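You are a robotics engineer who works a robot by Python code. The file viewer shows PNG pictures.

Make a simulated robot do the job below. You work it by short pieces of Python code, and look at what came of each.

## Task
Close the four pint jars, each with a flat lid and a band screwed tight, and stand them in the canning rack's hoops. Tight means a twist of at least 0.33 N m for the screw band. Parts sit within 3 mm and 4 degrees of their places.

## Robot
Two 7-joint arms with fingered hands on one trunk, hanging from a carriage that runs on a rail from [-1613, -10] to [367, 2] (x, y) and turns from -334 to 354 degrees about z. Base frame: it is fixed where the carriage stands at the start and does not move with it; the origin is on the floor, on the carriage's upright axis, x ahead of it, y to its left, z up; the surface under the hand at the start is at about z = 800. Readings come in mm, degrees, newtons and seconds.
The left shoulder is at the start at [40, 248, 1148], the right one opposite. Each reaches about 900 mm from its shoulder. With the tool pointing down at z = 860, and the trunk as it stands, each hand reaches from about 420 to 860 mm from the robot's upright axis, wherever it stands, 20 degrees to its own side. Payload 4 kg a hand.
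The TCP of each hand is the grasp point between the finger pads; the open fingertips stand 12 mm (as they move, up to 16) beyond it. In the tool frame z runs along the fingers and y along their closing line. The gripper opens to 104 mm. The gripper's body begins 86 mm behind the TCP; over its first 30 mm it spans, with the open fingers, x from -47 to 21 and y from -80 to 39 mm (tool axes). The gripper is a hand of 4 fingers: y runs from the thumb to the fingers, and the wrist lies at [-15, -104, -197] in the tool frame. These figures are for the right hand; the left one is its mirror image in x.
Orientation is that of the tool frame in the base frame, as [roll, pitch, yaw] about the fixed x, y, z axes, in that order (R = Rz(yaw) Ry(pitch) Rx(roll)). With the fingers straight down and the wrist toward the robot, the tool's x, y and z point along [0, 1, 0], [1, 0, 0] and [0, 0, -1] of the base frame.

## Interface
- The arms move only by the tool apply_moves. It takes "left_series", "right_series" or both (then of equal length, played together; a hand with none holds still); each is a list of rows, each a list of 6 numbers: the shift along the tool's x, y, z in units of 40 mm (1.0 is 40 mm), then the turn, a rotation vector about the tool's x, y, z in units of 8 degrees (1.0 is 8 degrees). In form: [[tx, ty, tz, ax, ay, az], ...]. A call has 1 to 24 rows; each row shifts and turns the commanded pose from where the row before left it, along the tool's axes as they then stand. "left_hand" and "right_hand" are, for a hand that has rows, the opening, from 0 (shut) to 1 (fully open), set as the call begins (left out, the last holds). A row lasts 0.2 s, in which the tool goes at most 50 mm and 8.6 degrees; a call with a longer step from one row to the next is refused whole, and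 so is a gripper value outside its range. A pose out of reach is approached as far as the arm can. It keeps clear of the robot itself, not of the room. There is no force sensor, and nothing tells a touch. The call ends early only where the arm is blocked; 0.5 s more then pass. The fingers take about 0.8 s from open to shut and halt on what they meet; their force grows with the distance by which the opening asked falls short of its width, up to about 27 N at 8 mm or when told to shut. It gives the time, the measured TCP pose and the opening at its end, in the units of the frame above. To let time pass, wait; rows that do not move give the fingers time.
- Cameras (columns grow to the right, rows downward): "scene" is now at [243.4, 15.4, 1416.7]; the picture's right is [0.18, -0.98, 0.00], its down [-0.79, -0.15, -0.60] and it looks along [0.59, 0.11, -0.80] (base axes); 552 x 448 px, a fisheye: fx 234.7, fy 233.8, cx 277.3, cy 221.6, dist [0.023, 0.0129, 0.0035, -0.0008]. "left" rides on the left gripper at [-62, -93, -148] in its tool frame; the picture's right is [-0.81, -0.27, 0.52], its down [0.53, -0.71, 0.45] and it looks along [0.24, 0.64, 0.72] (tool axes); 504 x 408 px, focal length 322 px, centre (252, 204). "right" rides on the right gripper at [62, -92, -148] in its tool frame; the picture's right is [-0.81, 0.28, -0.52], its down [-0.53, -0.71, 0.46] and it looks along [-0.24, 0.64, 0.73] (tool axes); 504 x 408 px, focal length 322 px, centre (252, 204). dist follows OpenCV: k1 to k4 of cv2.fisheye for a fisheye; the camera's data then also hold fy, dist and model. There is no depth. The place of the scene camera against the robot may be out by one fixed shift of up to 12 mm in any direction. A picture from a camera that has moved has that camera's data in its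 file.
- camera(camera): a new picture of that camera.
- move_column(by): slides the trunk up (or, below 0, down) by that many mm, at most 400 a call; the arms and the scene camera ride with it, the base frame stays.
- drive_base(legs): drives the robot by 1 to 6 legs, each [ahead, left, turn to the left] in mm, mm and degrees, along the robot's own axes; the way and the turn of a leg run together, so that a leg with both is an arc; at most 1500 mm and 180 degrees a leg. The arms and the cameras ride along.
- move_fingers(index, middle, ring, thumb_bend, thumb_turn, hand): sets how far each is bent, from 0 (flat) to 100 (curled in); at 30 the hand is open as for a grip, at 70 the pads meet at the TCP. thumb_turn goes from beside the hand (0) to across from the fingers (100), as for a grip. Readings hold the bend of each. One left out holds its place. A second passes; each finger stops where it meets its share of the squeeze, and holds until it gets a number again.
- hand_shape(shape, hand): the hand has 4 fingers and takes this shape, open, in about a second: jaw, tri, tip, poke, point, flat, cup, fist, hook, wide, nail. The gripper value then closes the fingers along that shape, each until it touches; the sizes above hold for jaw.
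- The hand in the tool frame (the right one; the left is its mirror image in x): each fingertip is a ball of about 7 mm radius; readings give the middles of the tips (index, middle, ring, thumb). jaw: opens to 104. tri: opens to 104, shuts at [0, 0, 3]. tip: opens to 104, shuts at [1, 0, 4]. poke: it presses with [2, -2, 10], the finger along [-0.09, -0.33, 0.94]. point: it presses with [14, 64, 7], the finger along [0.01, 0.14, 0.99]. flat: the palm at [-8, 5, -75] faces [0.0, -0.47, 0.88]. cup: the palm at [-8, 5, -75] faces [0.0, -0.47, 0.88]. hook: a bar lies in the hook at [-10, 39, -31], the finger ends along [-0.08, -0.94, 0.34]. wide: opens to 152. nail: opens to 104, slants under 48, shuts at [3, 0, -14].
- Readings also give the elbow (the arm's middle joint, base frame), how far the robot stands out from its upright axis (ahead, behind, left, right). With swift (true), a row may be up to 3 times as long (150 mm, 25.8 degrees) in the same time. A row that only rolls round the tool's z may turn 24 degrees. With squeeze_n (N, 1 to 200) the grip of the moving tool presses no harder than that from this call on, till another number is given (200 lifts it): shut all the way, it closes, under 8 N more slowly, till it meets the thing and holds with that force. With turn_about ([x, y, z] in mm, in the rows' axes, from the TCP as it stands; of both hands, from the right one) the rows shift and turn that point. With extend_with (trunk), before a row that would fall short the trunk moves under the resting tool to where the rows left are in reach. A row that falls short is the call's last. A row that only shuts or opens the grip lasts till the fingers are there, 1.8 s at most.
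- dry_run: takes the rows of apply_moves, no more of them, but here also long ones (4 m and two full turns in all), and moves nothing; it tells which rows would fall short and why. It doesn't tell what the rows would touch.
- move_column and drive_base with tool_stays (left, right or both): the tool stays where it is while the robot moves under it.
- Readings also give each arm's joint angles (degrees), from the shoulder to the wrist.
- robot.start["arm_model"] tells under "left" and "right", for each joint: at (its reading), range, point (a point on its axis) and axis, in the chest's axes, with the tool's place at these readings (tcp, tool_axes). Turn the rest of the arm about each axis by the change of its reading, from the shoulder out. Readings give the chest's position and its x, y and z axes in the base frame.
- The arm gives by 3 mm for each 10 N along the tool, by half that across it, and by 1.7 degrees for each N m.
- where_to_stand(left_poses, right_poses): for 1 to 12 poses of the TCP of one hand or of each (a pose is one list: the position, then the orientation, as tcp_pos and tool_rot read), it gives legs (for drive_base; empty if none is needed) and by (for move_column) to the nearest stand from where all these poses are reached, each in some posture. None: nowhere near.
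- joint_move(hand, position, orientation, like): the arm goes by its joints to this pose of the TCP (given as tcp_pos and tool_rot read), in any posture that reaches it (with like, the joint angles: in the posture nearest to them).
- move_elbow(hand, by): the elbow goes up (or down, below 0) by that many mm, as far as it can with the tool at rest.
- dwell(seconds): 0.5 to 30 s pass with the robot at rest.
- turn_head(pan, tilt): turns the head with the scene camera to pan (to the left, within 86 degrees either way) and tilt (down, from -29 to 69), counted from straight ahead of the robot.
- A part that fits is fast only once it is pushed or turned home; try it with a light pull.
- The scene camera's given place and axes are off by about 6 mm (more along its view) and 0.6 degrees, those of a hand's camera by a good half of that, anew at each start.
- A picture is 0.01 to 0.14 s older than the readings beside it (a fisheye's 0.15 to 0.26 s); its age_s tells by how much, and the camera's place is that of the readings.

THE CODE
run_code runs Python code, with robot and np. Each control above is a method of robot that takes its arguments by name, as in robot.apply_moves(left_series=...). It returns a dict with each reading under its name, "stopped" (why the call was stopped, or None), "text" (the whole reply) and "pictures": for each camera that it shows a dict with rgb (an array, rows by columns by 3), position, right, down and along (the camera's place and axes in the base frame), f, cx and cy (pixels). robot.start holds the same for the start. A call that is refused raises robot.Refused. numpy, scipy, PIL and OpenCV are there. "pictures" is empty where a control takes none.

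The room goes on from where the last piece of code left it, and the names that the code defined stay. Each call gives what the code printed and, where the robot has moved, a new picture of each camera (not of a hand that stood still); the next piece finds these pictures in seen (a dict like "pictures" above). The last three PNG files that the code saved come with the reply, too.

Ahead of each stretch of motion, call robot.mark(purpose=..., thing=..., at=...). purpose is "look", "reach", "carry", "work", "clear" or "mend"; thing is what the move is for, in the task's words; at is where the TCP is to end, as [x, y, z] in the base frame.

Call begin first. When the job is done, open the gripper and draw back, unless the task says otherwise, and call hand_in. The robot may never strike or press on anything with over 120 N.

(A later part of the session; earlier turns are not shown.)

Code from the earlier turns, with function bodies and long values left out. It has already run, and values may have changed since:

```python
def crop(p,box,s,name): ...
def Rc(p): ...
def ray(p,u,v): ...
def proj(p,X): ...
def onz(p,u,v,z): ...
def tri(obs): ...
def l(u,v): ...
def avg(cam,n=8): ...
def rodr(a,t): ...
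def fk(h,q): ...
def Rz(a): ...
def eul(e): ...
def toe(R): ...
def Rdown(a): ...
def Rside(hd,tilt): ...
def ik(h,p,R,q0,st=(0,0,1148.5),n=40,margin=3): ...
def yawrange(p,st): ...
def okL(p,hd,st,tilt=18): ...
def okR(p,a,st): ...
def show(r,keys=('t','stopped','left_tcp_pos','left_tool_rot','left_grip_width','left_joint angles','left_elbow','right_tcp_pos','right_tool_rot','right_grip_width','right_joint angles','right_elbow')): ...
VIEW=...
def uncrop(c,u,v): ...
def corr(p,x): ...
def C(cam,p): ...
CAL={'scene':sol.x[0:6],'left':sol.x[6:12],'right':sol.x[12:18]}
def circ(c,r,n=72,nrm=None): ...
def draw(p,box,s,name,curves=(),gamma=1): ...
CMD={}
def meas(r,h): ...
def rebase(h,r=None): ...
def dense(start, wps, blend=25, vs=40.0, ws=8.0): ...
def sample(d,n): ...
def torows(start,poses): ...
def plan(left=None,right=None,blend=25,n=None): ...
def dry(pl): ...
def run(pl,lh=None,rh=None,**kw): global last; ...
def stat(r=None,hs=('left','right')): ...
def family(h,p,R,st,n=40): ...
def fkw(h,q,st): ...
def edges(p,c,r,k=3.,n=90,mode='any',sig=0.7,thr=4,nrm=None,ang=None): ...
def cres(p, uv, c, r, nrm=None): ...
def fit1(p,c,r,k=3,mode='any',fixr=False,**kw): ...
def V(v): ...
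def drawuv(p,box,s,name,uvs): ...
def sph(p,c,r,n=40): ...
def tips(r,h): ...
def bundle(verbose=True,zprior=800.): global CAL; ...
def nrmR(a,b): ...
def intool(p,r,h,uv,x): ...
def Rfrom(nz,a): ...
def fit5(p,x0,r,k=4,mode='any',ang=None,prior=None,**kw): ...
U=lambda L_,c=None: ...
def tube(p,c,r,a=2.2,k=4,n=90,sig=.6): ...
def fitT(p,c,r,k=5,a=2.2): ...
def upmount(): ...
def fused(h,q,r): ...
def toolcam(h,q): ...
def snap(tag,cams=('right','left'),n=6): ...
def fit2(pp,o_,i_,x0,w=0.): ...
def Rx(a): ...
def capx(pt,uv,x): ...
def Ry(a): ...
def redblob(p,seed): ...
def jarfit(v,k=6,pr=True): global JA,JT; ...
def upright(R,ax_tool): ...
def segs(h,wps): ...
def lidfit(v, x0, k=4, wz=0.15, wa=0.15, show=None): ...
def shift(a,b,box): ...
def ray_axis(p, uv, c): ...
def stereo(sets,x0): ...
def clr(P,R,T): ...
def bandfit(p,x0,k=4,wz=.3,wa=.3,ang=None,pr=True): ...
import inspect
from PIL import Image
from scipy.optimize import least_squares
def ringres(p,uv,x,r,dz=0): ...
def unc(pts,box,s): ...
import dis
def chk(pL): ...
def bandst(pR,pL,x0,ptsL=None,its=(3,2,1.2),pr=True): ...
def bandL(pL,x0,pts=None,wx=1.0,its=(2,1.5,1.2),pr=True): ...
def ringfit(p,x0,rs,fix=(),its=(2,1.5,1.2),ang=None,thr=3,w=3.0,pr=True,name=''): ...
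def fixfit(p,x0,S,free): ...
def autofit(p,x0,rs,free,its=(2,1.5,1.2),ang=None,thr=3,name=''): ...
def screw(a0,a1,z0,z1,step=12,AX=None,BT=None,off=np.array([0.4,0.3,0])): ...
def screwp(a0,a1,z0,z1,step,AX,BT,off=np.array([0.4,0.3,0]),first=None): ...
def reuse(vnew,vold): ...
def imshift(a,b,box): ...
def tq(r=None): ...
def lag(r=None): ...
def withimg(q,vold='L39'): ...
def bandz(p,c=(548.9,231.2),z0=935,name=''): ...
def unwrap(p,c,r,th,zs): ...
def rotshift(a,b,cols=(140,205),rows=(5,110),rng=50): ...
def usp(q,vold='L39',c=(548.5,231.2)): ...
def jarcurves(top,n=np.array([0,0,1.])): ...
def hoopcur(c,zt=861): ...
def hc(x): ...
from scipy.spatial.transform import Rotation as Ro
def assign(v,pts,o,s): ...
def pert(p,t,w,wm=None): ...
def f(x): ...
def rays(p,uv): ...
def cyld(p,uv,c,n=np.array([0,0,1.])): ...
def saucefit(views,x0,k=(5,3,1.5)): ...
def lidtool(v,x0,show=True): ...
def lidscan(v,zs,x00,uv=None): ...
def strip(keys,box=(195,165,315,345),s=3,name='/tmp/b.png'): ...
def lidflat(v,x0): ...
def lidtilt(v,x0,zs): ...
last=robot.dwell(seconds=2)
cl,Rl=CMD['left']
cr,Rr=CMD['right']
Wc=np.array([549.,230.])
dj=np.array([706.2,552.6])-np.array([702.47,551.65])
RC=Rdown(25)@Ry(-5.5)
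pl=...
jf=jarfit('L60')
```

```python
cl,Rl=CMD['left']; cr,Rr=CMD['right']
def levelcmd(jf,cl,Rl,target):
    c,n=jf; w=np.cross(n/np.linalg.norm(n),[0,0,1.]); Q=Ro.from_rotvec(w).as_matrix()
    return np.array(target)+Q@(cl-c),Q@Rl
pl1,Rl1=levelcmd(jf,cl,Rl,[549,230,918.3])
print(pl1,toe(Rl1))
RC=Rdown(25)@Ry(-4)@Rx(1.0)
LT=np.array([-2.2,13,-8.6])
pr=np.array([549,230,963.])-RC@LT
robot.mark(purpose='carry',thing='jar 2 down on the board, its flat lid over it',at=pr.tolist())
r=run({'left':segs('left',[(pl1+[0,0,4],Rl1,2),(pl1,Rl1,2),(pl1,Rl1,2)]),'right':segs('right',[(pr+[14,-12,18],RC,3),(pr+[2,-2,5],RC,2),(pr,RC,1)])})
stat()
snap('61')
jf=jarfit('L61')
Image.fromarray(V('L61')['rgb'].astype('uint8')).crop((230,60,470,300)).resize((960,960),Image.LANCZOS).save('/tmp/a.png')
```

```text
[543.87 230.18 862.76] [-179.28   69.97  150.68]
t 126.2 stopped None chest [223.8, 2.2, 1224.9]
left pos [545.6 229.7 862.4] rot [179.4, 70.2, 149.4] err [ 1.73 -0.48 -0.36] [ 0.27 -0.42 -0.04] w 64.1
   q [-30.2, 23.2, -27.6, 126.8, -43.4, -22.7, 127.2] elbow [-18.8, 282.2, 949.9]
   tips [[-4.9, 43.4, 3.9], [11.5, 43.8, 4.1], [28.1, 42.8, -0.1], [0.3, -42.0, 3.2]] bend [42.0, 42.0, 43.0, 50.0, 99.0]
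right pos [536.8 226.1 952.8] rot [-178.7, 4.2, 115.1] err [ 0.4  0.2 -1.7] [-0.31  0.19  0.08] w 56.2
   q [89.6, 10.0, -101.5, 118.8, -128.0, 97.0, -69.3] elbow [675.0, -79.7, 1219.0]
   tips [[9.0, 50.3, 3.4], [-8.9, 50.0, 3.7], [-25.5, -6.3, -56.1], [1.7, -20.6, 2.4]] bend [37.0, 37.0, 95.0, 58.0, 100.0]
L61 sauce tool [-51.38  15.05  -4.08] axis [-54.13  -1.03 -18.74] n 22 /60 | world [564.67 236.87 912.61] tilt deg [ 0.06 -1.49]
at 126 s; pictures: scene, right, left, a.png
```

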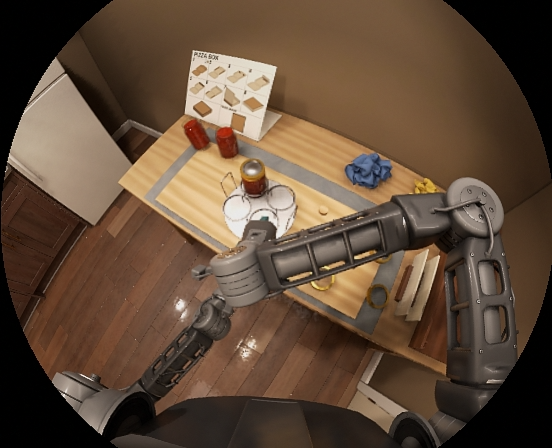

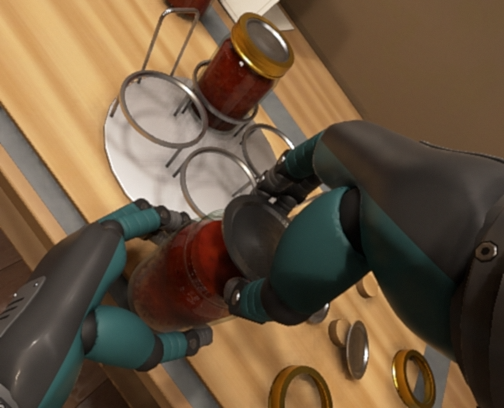

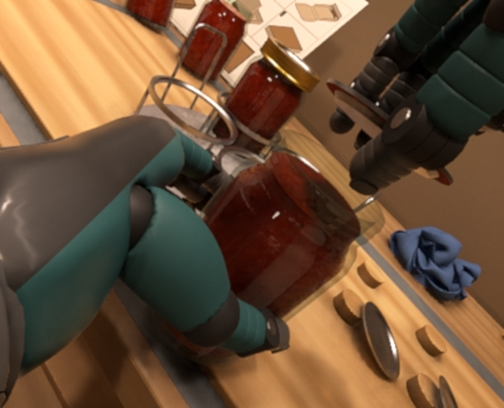

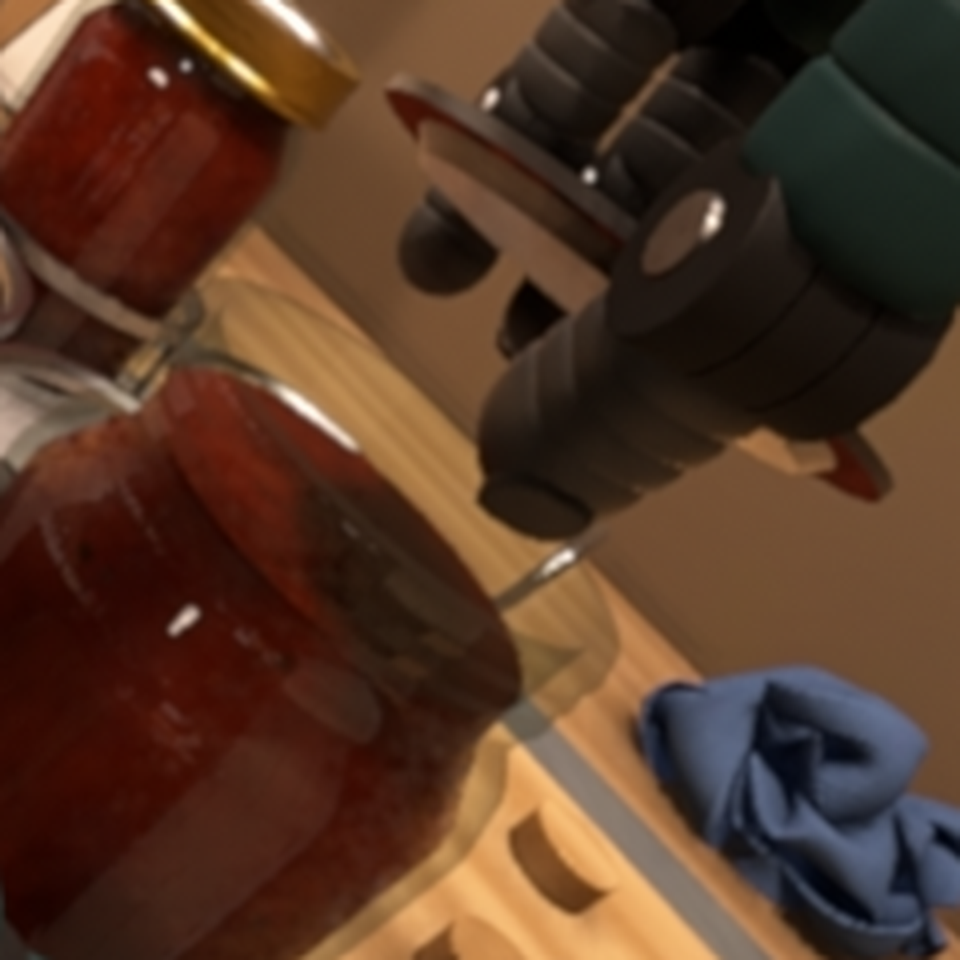

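```python
JT=np.array([-53.65,1.63,-15.99]); JA=np.array([-53.79,0.12,-19.73]); JA=JA/np.linalg.norm(JA)
pL=V('L61'); pR=V('R61'); PL,RL_=VIEW['L61'][1]['tool']; P,R=VIEW['R61'][1]['tool']
jc=PL+RL_@JT; print(jc,RL_@JA)
js=autofit(pL,np.r_[jc,0,0],[(28.8,0)],(0,1,2),its=(2,1.2),name='sauce',ang=[(-120,150)])
lid=P+R@LT; nl=R@np.array([-0.096,0.182,-0.978]); Rn=nrmR(-np.degrees(nl[1]),np.degrees(nl[0])); print('lid',lid,nl)
tp=[P+R@np.array(t) for t in last['right_fingertips']]
cur=[circ(js[:3],28.8),circ(js[:3]+[0,0,11.8],33.1),np.vstack([circ(lid,33,nrm=Rn),circ(lid-2*nl,33.3,nrm=Rn),circ(lid-5*nl,27.5,nrm=Rn)]),np.vstack([sph(pL,tp[i],7) for i in (0,1,3)])]
draw(pL,(250,60,470,280),5,'/tmp/a.png',cur,gamma=0.7)
cur[3]=np.vstack([sph(pR,tp[i],7) for i in (0,1,3)])
draw(pR,(150,160,320,350),5,'/tmp/b.png',cur,gamma=0.6)
```

```text
[548.92 230.44 918.74] [-0.  0.  1.]
sauce [547.12 230.17 919.68   0.     0.  ] inl 52 of 75
lid [548.9  230.09 961.7 ] [0.19 0.06 0.98]
at 126 s; pictures: a.png, b.png
```

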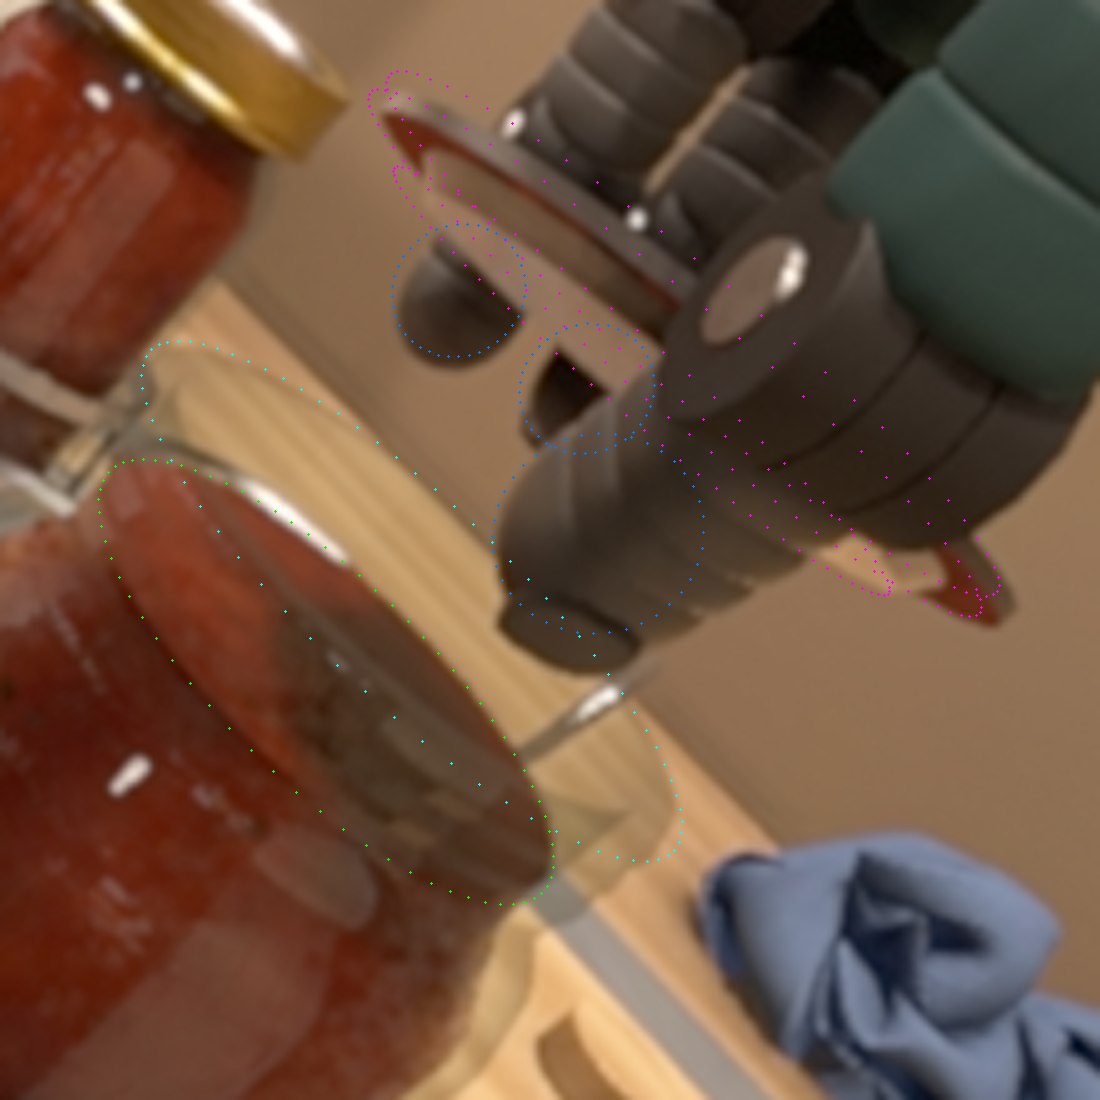

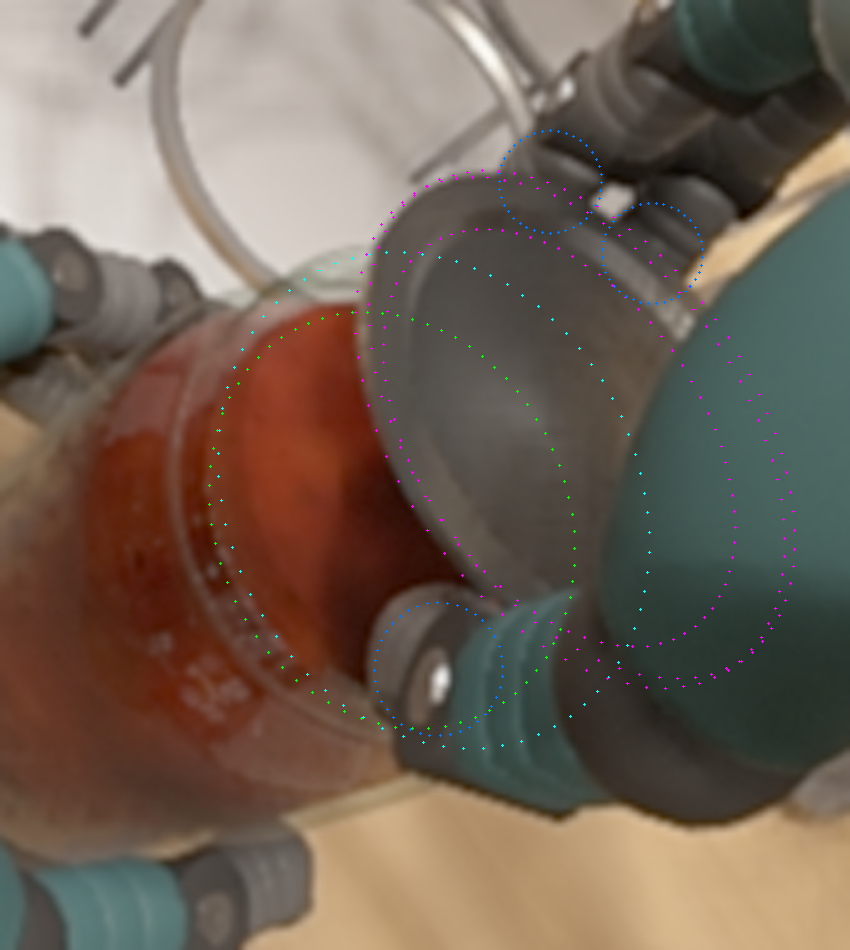

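```python
x=autofit(V('R60'),np.r_[548.57,229.65,927.4,0,0],[(28.8,0)],(0,1),its=(4,2,1.2),name='sauce R60')
x=autofit(V('R60'),x,[(28.8,0)],(0,1,2),its=(1.2,),name='sauce R60')
pts=unc([(355,303),(320,304),(280,320),(245,358),(222,410),(211,480),(222,560),(255,635),(300,680)],(150,160),5)
x,fun=fixfit(pR,np.r_[js[:2],919.3,0,0],[(pts,28.8,0)],(0,1)); print(np.round(x,1),np.round(fun,1))
ptl=unc([(384,110),(395,92),(415,95),(1013,600),(1005,622),(985,627)],(250,60),5)
y,fun=fixfit(pL,np.r_[lid-1*nl,-np.degrees(nl[1]),np.degrees(nl[0])],[(ptl,33.4,0)],(1,2,3)); print(np.round(y,1),np.round(fun,1))
```

```text
sauce R60 [548.12 230.28 927.4    0.     0.  ] inl 90 of 96
sauce R60 [547.97 230.28 927.77   0.     0.  ] inl 90 of 96
[548.1 231.5 919.3   0.    0. ] [ 0.2 -0.7 -1.1 -0.2  0.8  0.8  0.1 -1.3 -1.3]
[548.7 228.2 960.8  -3.9  11.1] [ 1.1  0.3 -0.   0.1  0.1  1.6]
at 126 s; pictures: none, as the robot has not moved
```

```python
cr,Rr=CMD['right']
Ptrue=np.array([536.8,226.1,952.1]); JR=np.array([547.9,232.0]); RIMZ=931.5
Rt=Rdown(25)@Ry(-3)@Rx(9)
Q=np.array([-1.8,10.3,3.6]); T=np.array([1.7,-22,12.5])
Pt=np.r_[JR,0]-Rt@Q; Pt[2]=RIMZ+1.0-(Rt@T)[2]
print(Pt,'balls',Pt+Rt@np.array([9,50.3,3.5]),Pt+Rt@np.array([-8.9,50,3.7]),'lid',Pt+Rt@LT)
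pt=cr+(Pt-Ptrue)
robot.mark(purpose='carry',thing='flat lid onto jar 2',at=Pt.tolist())
r=run({'right':segs('right',[(pt+[0,0,9],Rdown(25)@Ry(-3.5)@Rx(5),2),(pt+[0,0,5],Rt,2),(pt,Rt,2)])})
stat(hs=('right',))
snap('62')
pL=V('L62'); pR=V('R62'); P,R=VIEW['R62'][1]['tool']
tp=[P+R@np.array(t) for t in last['right_fingertips']]
pL=reuse('L62','L61')
cur=[circ(js[:3],28.8),circ(js[:3]+[0,0,11.8],33.1),np.vstack([sph(pL,tp[i],7) for i in (0,1,3)])]
draw(pL,(230,80,450,300),5,'/tmp/a.png',cur,gamma=0.6)
cur=[circ(np.r_[JR,919.5],28.8),circ(np.r_[JR,RIMZ],33.1)]
draw(pR,(150,160,320,350),5,'/tmp/b.png',cur,gamma=0.6)
```

```text
[538.32 229.81 941.48] balls [579.3  258.19 929.7 ] [586.56 241.84 930.49] lid [551.96 234.12 948.05]
t 127.9 stopped None chest [223.9, 2.3, 1224.8]
right pos [538.5 229.9 943.2] rot [-171.0, 2.9, 115.2] err [ 0.58  0.28 -0.68] [0.09 0.04 0.2 ] w 56.2
   q [87.5, 12.0, -99.4, 115.1, -122.7, 92.6, -74.1] elbow [680.1, -86.8, 1206.5]
   tips [[9.0, 50.3, 3.4], [-8.9, 50.0, 3.7], [-25.5, -6.3, -56.1], [1.7, -20.6, 2.4]] bend [37.0, 37.0, 95.0, 58.0, 100.0]
at 128 s; pictures: scene, right, a.png, b.png
```

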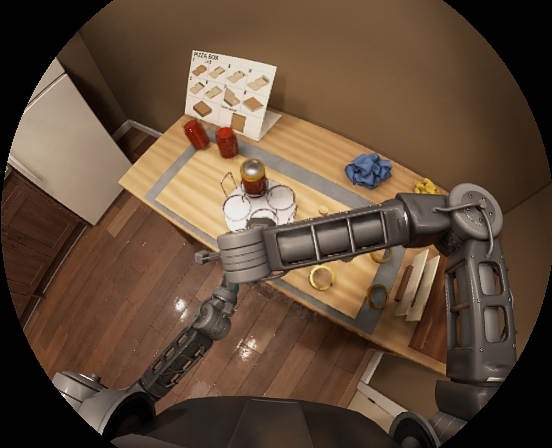

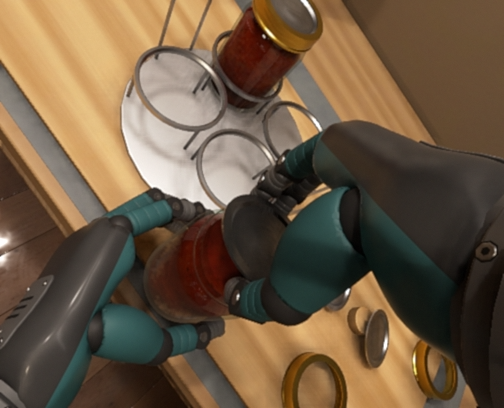

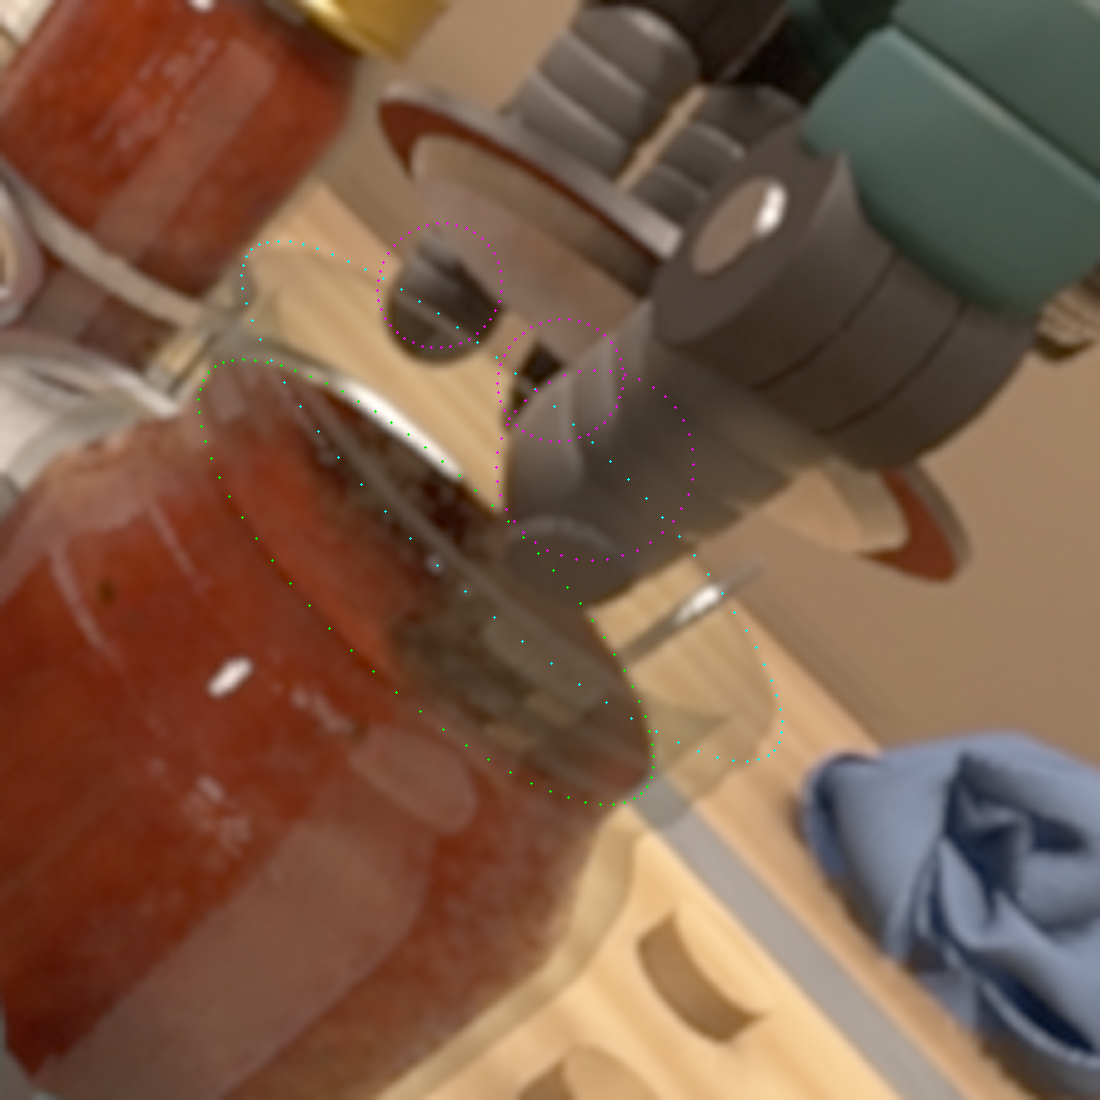

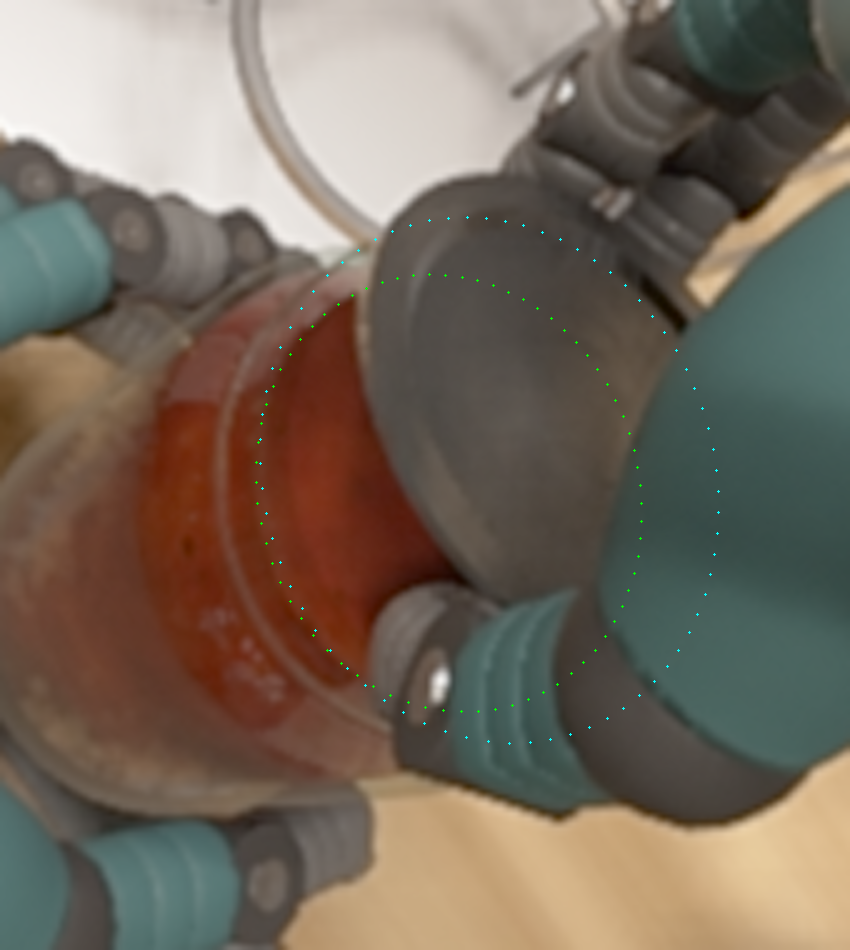

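```python
ptl=unc([(379,112),(388,142),(408,168),(410,100),(440,104),(520,137),(600,186),(870,562),(925,580),(950,575),(945,545),(915,500)],(230,80),5)
lid=P+R@LT; nl=R@np.array([-0.096,0.182,-0.978])
y,fun=fixfit(pL,np.r_[lid-2*nl,-np.degrees(nl[1]),np.degrees(nl[0])],[(ptl,33.3,0)],(0,1,2,3,4)); print(np.round(y,1),np.round(fun,1))
lat=np.array([-0.18,0.98]); print('lateral lid-jar',lat@(y[:2]-js[:2]),' expected',lat@(np.array([551.96,234.12])-JR))
```

```text
[553.5 232.1 947.5  -5.5  17.6] [-0.   0.5 -0.1 -1.2  0.1  1.8  2.7  0.1 -0.4  0.1  0.  -0.3]
lateral lid-jar 0.746172427900412  expected 1.3467999999999938
at 128 s; pictures: none, as the robot has not moved
```

```python
robot.mark(purpose='carry',thing='flat lid onto jar 2',at=[538.5,229.9,943])
last=robot.move_fingers(hand='right',thumb_bend=55.5)
stat(last,hs=('right',))
snap('63')
def show2(t,vold='L61',c=None,zr=None):
    pL=reuse('L'+t,vold); pR=V('R'+t)
    draw(pL,(230,80,450,300),4,'/tmp/a.png',[circ(js[:3]+[0,0,11.8],33.1)],gamma=0.6)
    draw(pR,(160,160,330,350),5,'/tmp/b.png',[circ(np.r_[JR,RIMZ],33.1)],gamma=0.6)
show2('63')
```

```text
t 128.8 stopped None chest [223.9, 2.3, 1224.8]
right pos [538.4 229.7 943.1] rot [-171.1, 2.9, 115.2] err [ 0.48  0.08 -0.78] [ 0.13 -0.05  0.21] w 62.3
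   q [87.5, 12.1, -99.4, 115.1, -122.8, 92.6, -74.1] elbow [680.1, -86.8, 1206.5]
   tips [[9.0, 50.3, 3.4], [-8.9, 50.0, 3.7], [-25.5, -6.3, -56.1], [0.3, -27.0, 3.6]] bend [37.0, 37.0, 95.0, 51.0, 100.0]
at 129 s; pictures: scene, right, a.png, b.png
```

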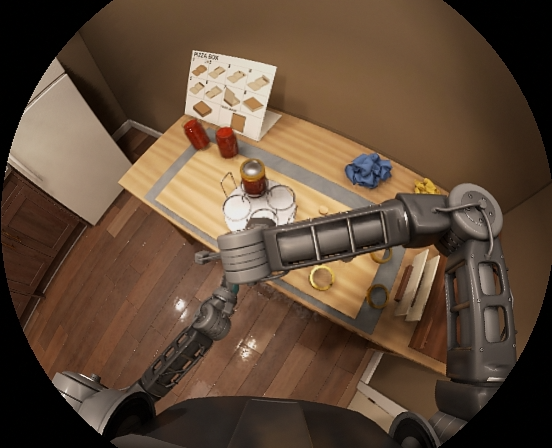

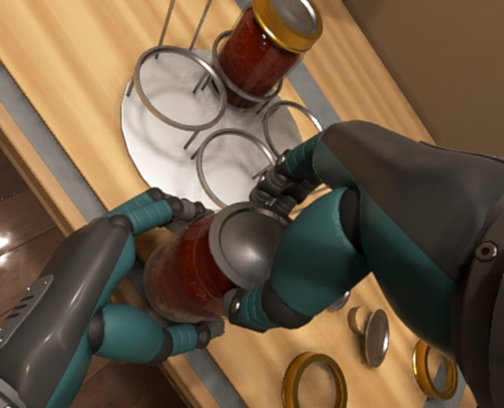

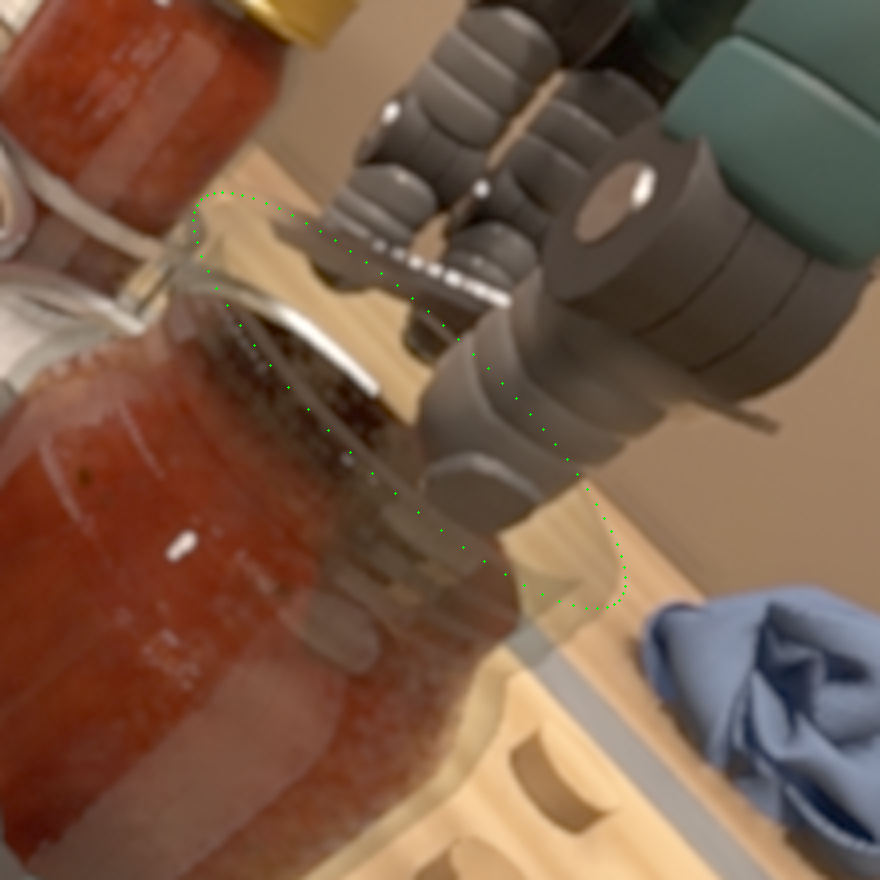

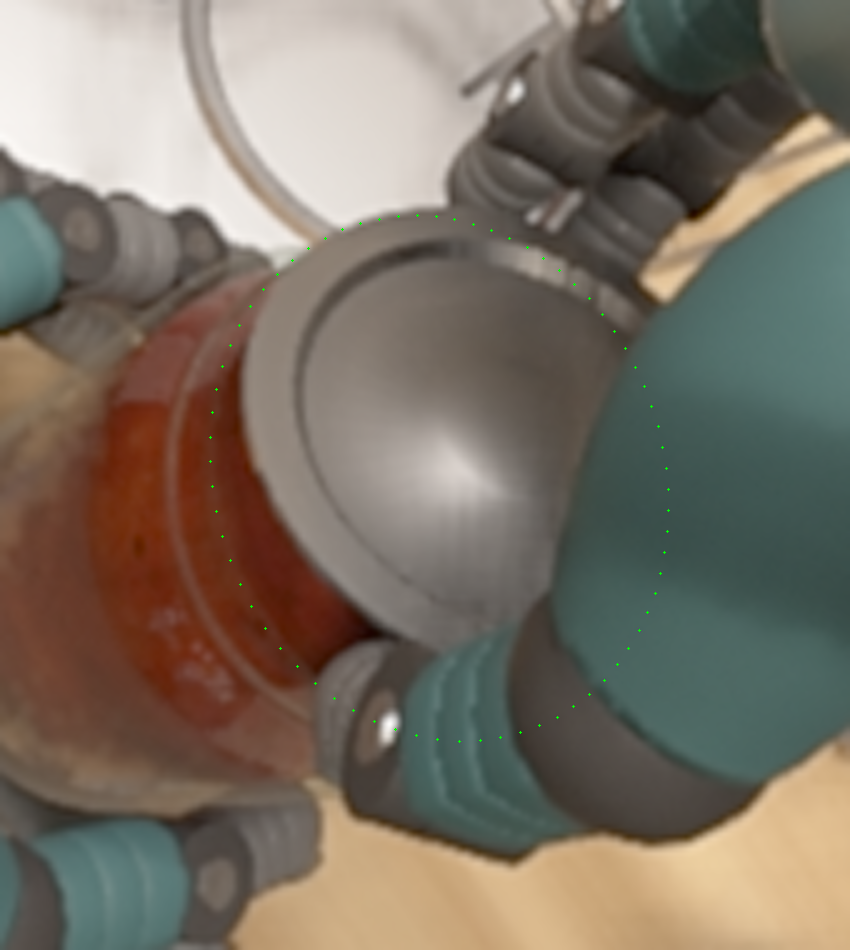

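```python
pL=reuse('L63','L61'); pR=V('R63')
oo=unc([(650,300),(590,258),(520,225),(430,208),(350,222),(290,262),(252,325),(242,400),(258,480),(300,555),(360,615),(430,655)],(160,160),5)
ptl=unc([(272,226),(778,428),(400,262),(500,300),(700,397)],(230,80),4)
def f(y): 
    return np.r_[ringres(pR,oo,y[:5],32.8),ringres(pL,ptl,np.r_[y[:3]+y[5:8],y[3:5]],33.0,-0.5)*0.7,(y[5:8]-np.array([-0.8,-1.8,0]))/1.0]
o=least_squares(f,np.r_[549,233,940,-12,12,-0.8,-1.8,0]); y=o.x; print(np.round(y,1),np.round(o.fun,1))
Rn=nrmR(y[3],y[4]); C=circ(y[:3],33.3,nrm=Rn); i=np.argmin(C[:,2]); print('low edge',C[i],np.linalg.norm(C[i,:2]-JR), 'centre off',y[:2]-JR)
d=C[i]-y[:3]; u=d[:2]/np.linalg.norm(d[:2]); print('flat centre off',C[i,:2]-33.3*u-JR)
```

```text
[549.7 234.2 943.4 -21.    5.3  -0.8  -1.8   0.1] [ 0.6  0.7  0.2 -0.7 -0.9 -0.4  0.4  0.9  0.4 -0.1 -0.4 -0.3 -0.9 -0.4  0.1 -0.5  0.8 -0.   0.   0.1]
low edge [557.76 264.14 931.11] 33.61659493719866 centre off [1.81 2.25]
flat centre off [ 1.2  -0.02]
at 129 s; pictures: none, as the robot has not moved
```

```python
last=robot.move_fingers(hand='right',thumb_bend=53)
stat(last,hs=('right',))
snap('64')
show2('64')
```

```text
t 129.7 stopped None chest [223.9, 2.3, 1224.8]
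right pos [538.3 229.7 943.1] rot [-171.1, 2.9, 115.2] err [ 0.38  0.08 -0.78] [ 0.13 -0.05  0.21] w 64.9
   q [87.5, 12.1, -99.4, 115.1, -122.8, 92.6, -74.1] elbow [680.1, -86.8, 1206.5]
   tips [[9.0, 50.3, 3.4], [-8.9, 50.0, 3.7], [-25.5, -6.3, -56.1], [0.0, -30.0, 3.0]] bend [37.0, 37.0, 95.0, 50.0, 100.0]
Traceback (most recent call last):
  File "code143", line 5, in <module>
    show2('64')
    ~~~~~^^^^^^
  File "code141", line 7, in show2
    pL=reuse('L'+t,vold); pR=V('R'+t)
  File "code93", line 3, in reuse
    p=dict(V(vold)); p['rgb']=V(vnew)['rgb']; return p
           ~^^^^^^
  File "code14", line 54, in V
    def V(v): return C(*VIEW[v])
                     ~^^^^^^^^^^
TypeError: 'numpy.ndarray' object is not callable
at 130 s; pictures: scene
```

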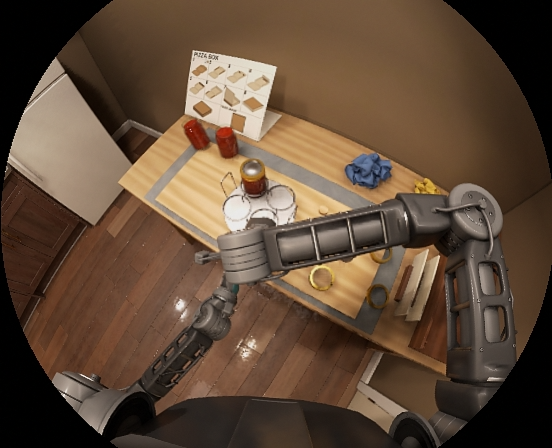

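```python
import gc,types
print([ (o.__code__.co_filename,o.__code__.co_firstlineno) for o in gc.get_objects() if isinstance(o,types.FunctionType) and o.__name__=='C'])
print(CAL)
dis.dis(toolcam)
print(VIEW['R63'][0],VIEW['R63'][1].keys(), pR.keys())
for k in ('position','right','down','along','f','cx','cy'): print(k,VIEW['R63'][1][k],pR[k])
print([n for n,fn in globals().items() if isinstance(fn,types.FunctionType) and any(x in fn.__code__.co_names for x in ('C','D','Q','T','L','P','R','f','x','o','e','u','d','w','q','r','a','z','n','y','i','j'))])
```

```text
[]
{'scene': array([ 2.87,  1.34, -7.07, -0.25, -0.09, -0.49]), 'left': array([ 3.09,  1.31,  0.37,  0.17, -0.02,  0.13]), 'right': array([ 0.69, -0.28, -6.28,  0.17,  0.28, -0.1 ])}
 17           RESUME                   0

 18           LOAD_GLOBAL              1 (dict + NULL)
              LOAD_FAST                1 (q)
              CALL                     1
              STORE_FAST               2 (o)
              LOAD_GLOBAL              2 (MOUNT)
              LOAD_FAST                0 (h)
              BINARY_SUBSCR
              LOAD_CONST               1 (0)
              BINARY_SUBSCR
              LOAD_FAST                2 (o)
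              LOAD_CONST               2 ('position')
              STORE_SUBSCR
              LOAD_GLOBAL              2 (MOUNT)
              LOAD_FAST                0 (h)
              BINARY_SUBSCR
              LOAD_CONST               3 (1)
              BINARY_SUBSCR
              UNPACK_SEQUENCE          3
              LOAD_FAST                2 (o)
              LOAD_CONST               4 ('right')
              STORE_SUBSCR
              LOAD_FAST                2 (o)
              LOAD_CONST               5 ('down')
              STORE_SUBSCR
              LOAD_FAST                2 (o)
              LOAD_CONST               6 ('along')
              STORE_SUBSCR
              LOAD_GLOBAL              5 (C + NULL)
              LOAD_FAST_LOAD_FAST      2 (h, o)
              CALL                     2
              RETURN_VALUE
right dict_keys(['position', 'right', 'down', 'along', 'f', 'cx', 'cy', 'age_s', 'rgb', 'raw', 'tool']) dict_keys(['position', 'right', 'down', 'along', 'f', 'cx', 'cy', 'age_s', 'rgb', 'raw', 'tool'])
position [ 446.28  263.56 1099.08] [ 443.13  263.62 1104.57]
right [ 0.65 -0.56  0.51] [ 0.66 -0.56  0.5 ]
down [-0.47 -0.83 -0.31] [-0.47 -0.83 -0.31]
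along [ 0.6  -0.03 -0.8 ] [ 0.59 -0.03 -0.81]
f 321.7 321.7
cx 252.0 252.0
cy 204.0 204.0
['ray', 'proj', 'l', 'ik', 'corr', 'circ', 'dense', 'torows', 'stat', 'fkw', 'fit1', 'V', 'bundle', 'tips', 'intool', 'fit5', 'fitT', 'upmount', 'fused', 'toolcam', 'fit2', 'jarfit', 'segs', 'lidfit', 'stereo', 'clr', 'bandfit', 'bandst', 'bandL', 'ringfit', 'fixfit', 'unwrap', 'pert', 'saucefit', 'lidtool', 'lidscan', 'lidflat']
at 130 s; pictures: none, as the robot has not moved
```

```python
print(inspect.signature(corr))
def C(h,p): return corr(p,CAL[h])
t=V('R63')
for k in ('position','right','down','along'): print(k,np.abs(np.array(t[k])-pR[k]).max())
def gl(code):
    s={i.argval for i in dis.get_instructions(code) if i.opname=='LOAD_GLOBAL'}
    for c in code.co_consts:
        if isinstance(c,types.CodeType): s|=gl(c)
    return s
import builtins
use={}
for n,fn in list(globals().items()):
    if isinstance(fn,types.FunctionType) and fn.__code__.co_filename.startswith('code'):
        for g in gl(fn.__code__):
            if not hasattr(builtins,g) and not isinstance(globals().get(g),(types.FunctionType,types.ModuleType)): use.setdefault(g,[]).append(n)
print({k:(type(globals().get(k)).__name__,v) for k,v in use.items()})
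show2('64')
```

```text
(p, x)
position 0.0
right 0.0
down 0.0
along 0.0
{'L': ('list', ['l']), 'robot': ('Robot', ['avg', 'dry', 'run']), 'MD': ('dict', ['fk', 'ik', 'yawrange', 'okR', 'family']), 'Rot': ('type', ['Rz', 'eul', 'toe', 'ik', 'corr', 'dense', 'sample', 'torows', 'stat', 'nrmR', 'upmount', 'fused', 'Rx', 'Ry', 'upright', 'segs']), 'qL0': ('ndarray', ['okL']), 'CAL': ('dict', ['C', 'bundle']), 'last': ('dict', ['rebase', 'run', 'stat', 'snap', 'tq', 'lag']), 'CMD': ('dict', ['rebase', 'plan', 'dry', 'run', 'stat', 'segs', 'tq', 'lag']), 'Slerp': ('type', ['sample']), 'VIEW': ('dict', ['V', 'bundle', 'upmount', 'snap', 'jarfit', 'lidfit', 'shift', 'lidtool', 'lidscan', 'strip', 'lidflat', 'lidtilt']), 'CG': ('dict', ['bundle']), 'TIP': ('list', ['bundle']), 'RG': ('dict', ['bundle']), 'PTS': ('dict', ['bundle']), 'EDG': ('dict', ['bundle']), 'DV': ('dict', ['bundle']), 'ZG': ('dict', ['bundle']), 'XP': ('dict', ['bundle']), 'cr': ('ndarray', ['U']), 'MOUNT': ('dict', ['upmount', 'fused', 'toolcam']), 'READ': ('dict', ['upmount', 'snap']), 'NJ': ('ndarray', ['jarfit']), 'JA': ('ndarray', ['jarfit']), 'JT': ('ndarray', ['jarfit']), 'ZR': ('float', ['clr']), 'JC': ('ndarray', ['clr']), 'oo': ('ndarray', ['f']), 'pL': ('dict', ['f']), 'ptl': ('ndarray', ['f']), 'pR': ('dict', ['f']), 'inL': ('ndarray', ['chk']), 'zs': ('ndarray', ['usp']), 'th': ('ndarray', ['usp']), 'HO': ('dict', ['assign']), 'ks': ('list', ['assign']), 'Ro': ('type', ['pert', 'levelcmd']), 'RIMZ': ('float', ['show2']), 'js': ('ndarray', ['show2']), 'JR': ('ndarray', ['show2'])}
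at 130 s; pictures: a.png, b.png
```

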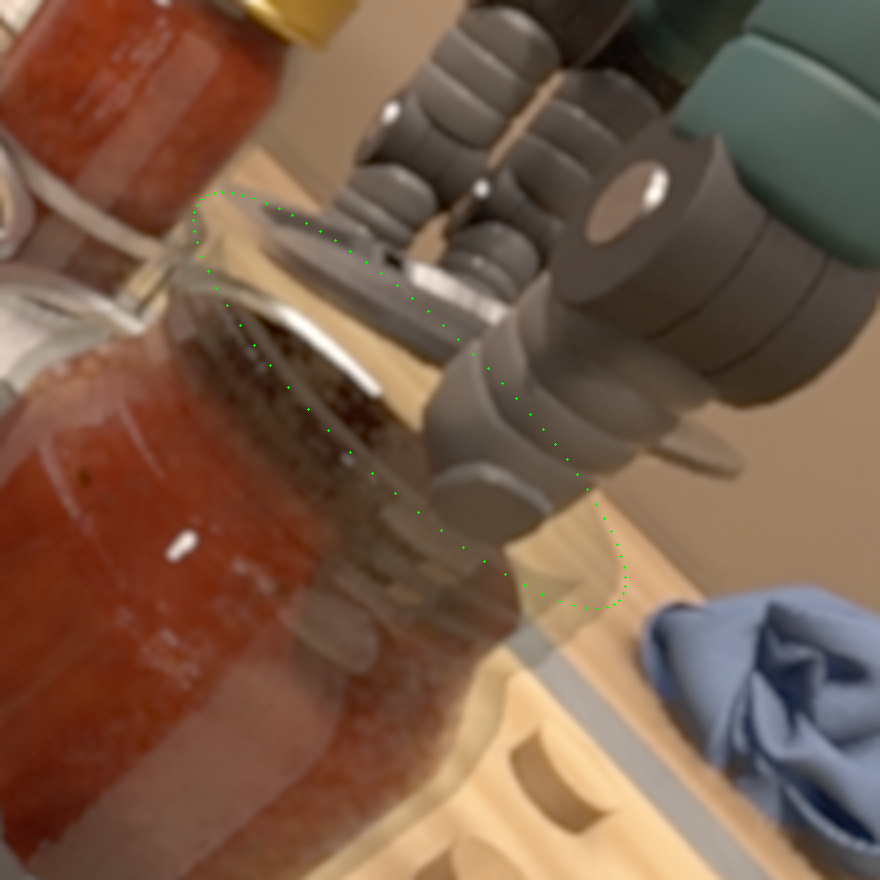

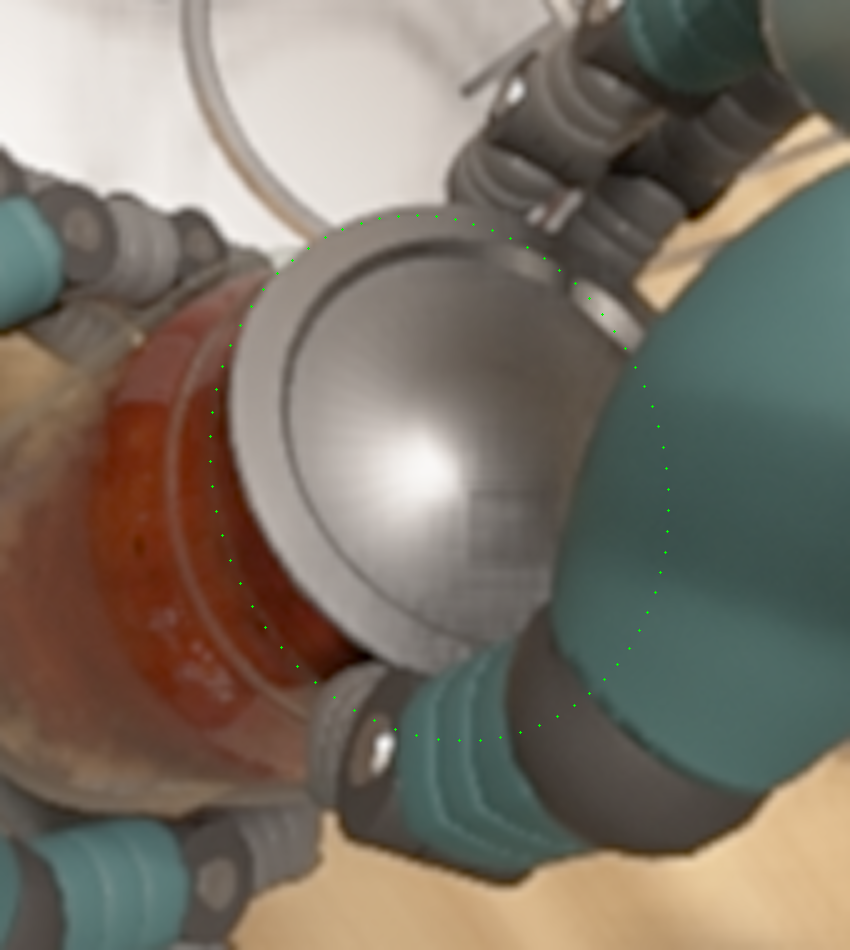

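```python
last=robot.move_fingers(hand='right',thumb_bend=49.5)
stat(last,hs=('right',))
snap('65')
show2('65')
```

```text
t 130.6 stopped None chest [223.9, 2.3, 1224.8]
right pos [538.3 229.7 943.1] rot [-171.1, 2.9, 115.2] err [ 0.38  0.08 -0.78] [ 0.13 -0.05  0.21] w 70.1
   q [87.6, 12.1, -99.4, 115.1, -122.8, 92.6, -74.1] elbow [680.1, -86.8, 1206.5]
   tips [[9.0, 50.3, 3.4], [-8.9, 50.0, 3.7], [-25.5, -6.3, -56.1], [0.0, -34.9, 2.9]] bend [37.0, 37.0, 95.0, 48.0, 100.0]
at 131 s; pictures: scene, right, a.png, b.png
```

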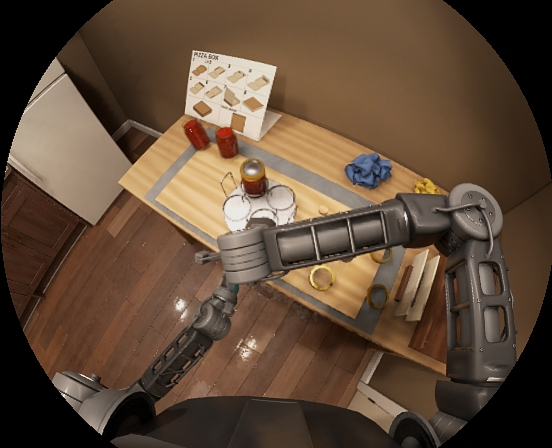

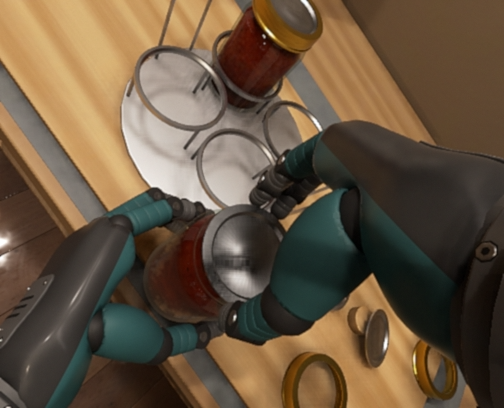

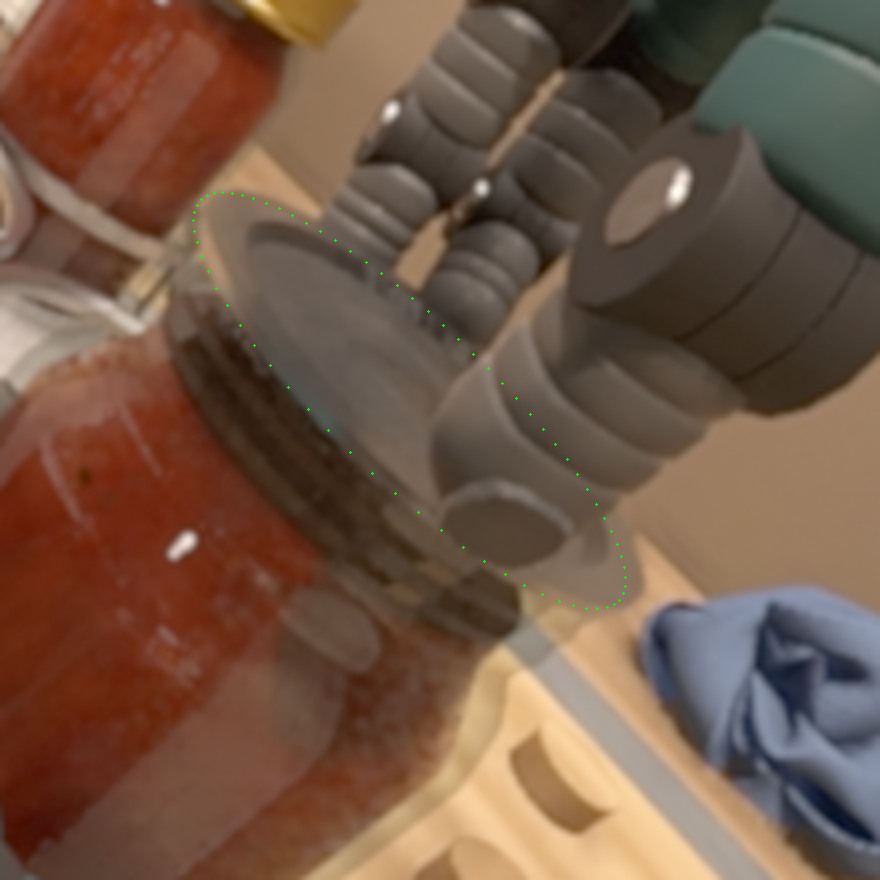

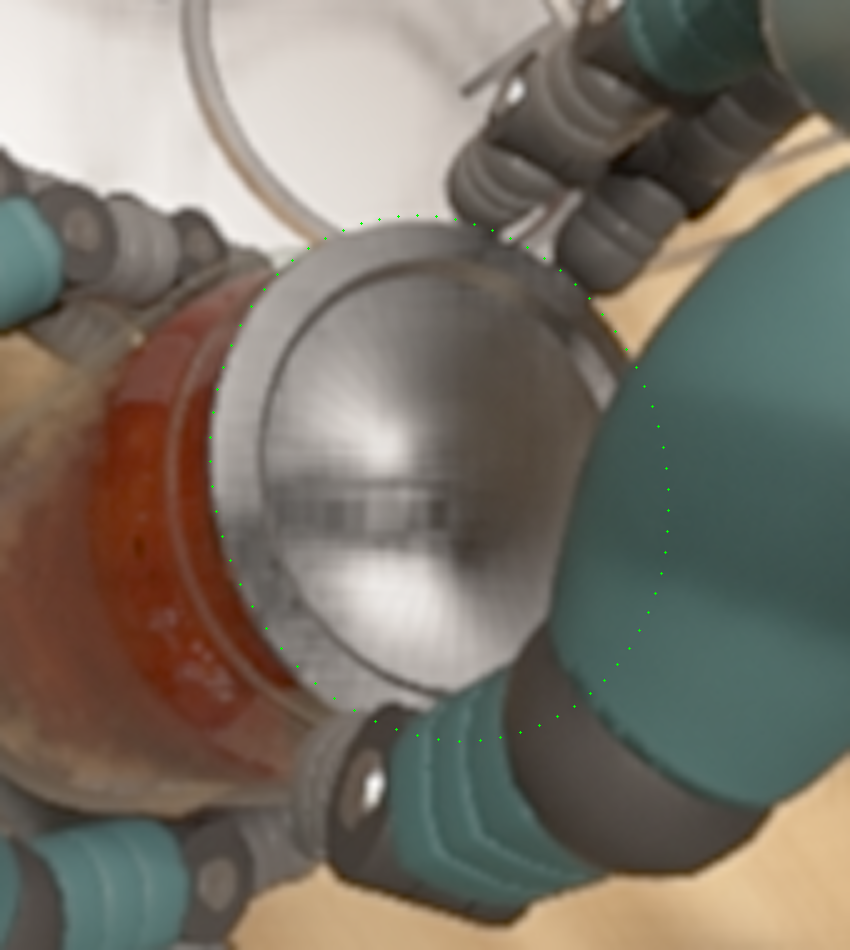

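```python
xl2=autofit(V('R65'),np.r_[JR,933.7,0,0],[(32.8,0),(27.8,0)],(0,1),its=(3,2,1.2),name='lid R')
for v in ('R65','R61','R44'):
    x=bandfit(V(v),np.r_[586.5,60.5,824.8,0,0],k=4)
draw(V('R65'),(260,330,370,408),8,'/tmp/a.png',[circ(np.array([586.5,60.5,824.8]),35.9),circ(np.array([586.5,60.5,824.8]),28.8)])
```

```text
lid R [547.7  232.56 933.7    0.     0.  ] inl 49 of 79
band [592.95  54.68 814.72   0.55  -0.76] inliers 88 of 108
band [595.09  53.92 813.15   1.58  -0.52] inliers 72 of 88
band [588.55  54.04 820.07   0.3    1.75] inliers 89 of 129
at 131 s; pictures: a.png
```

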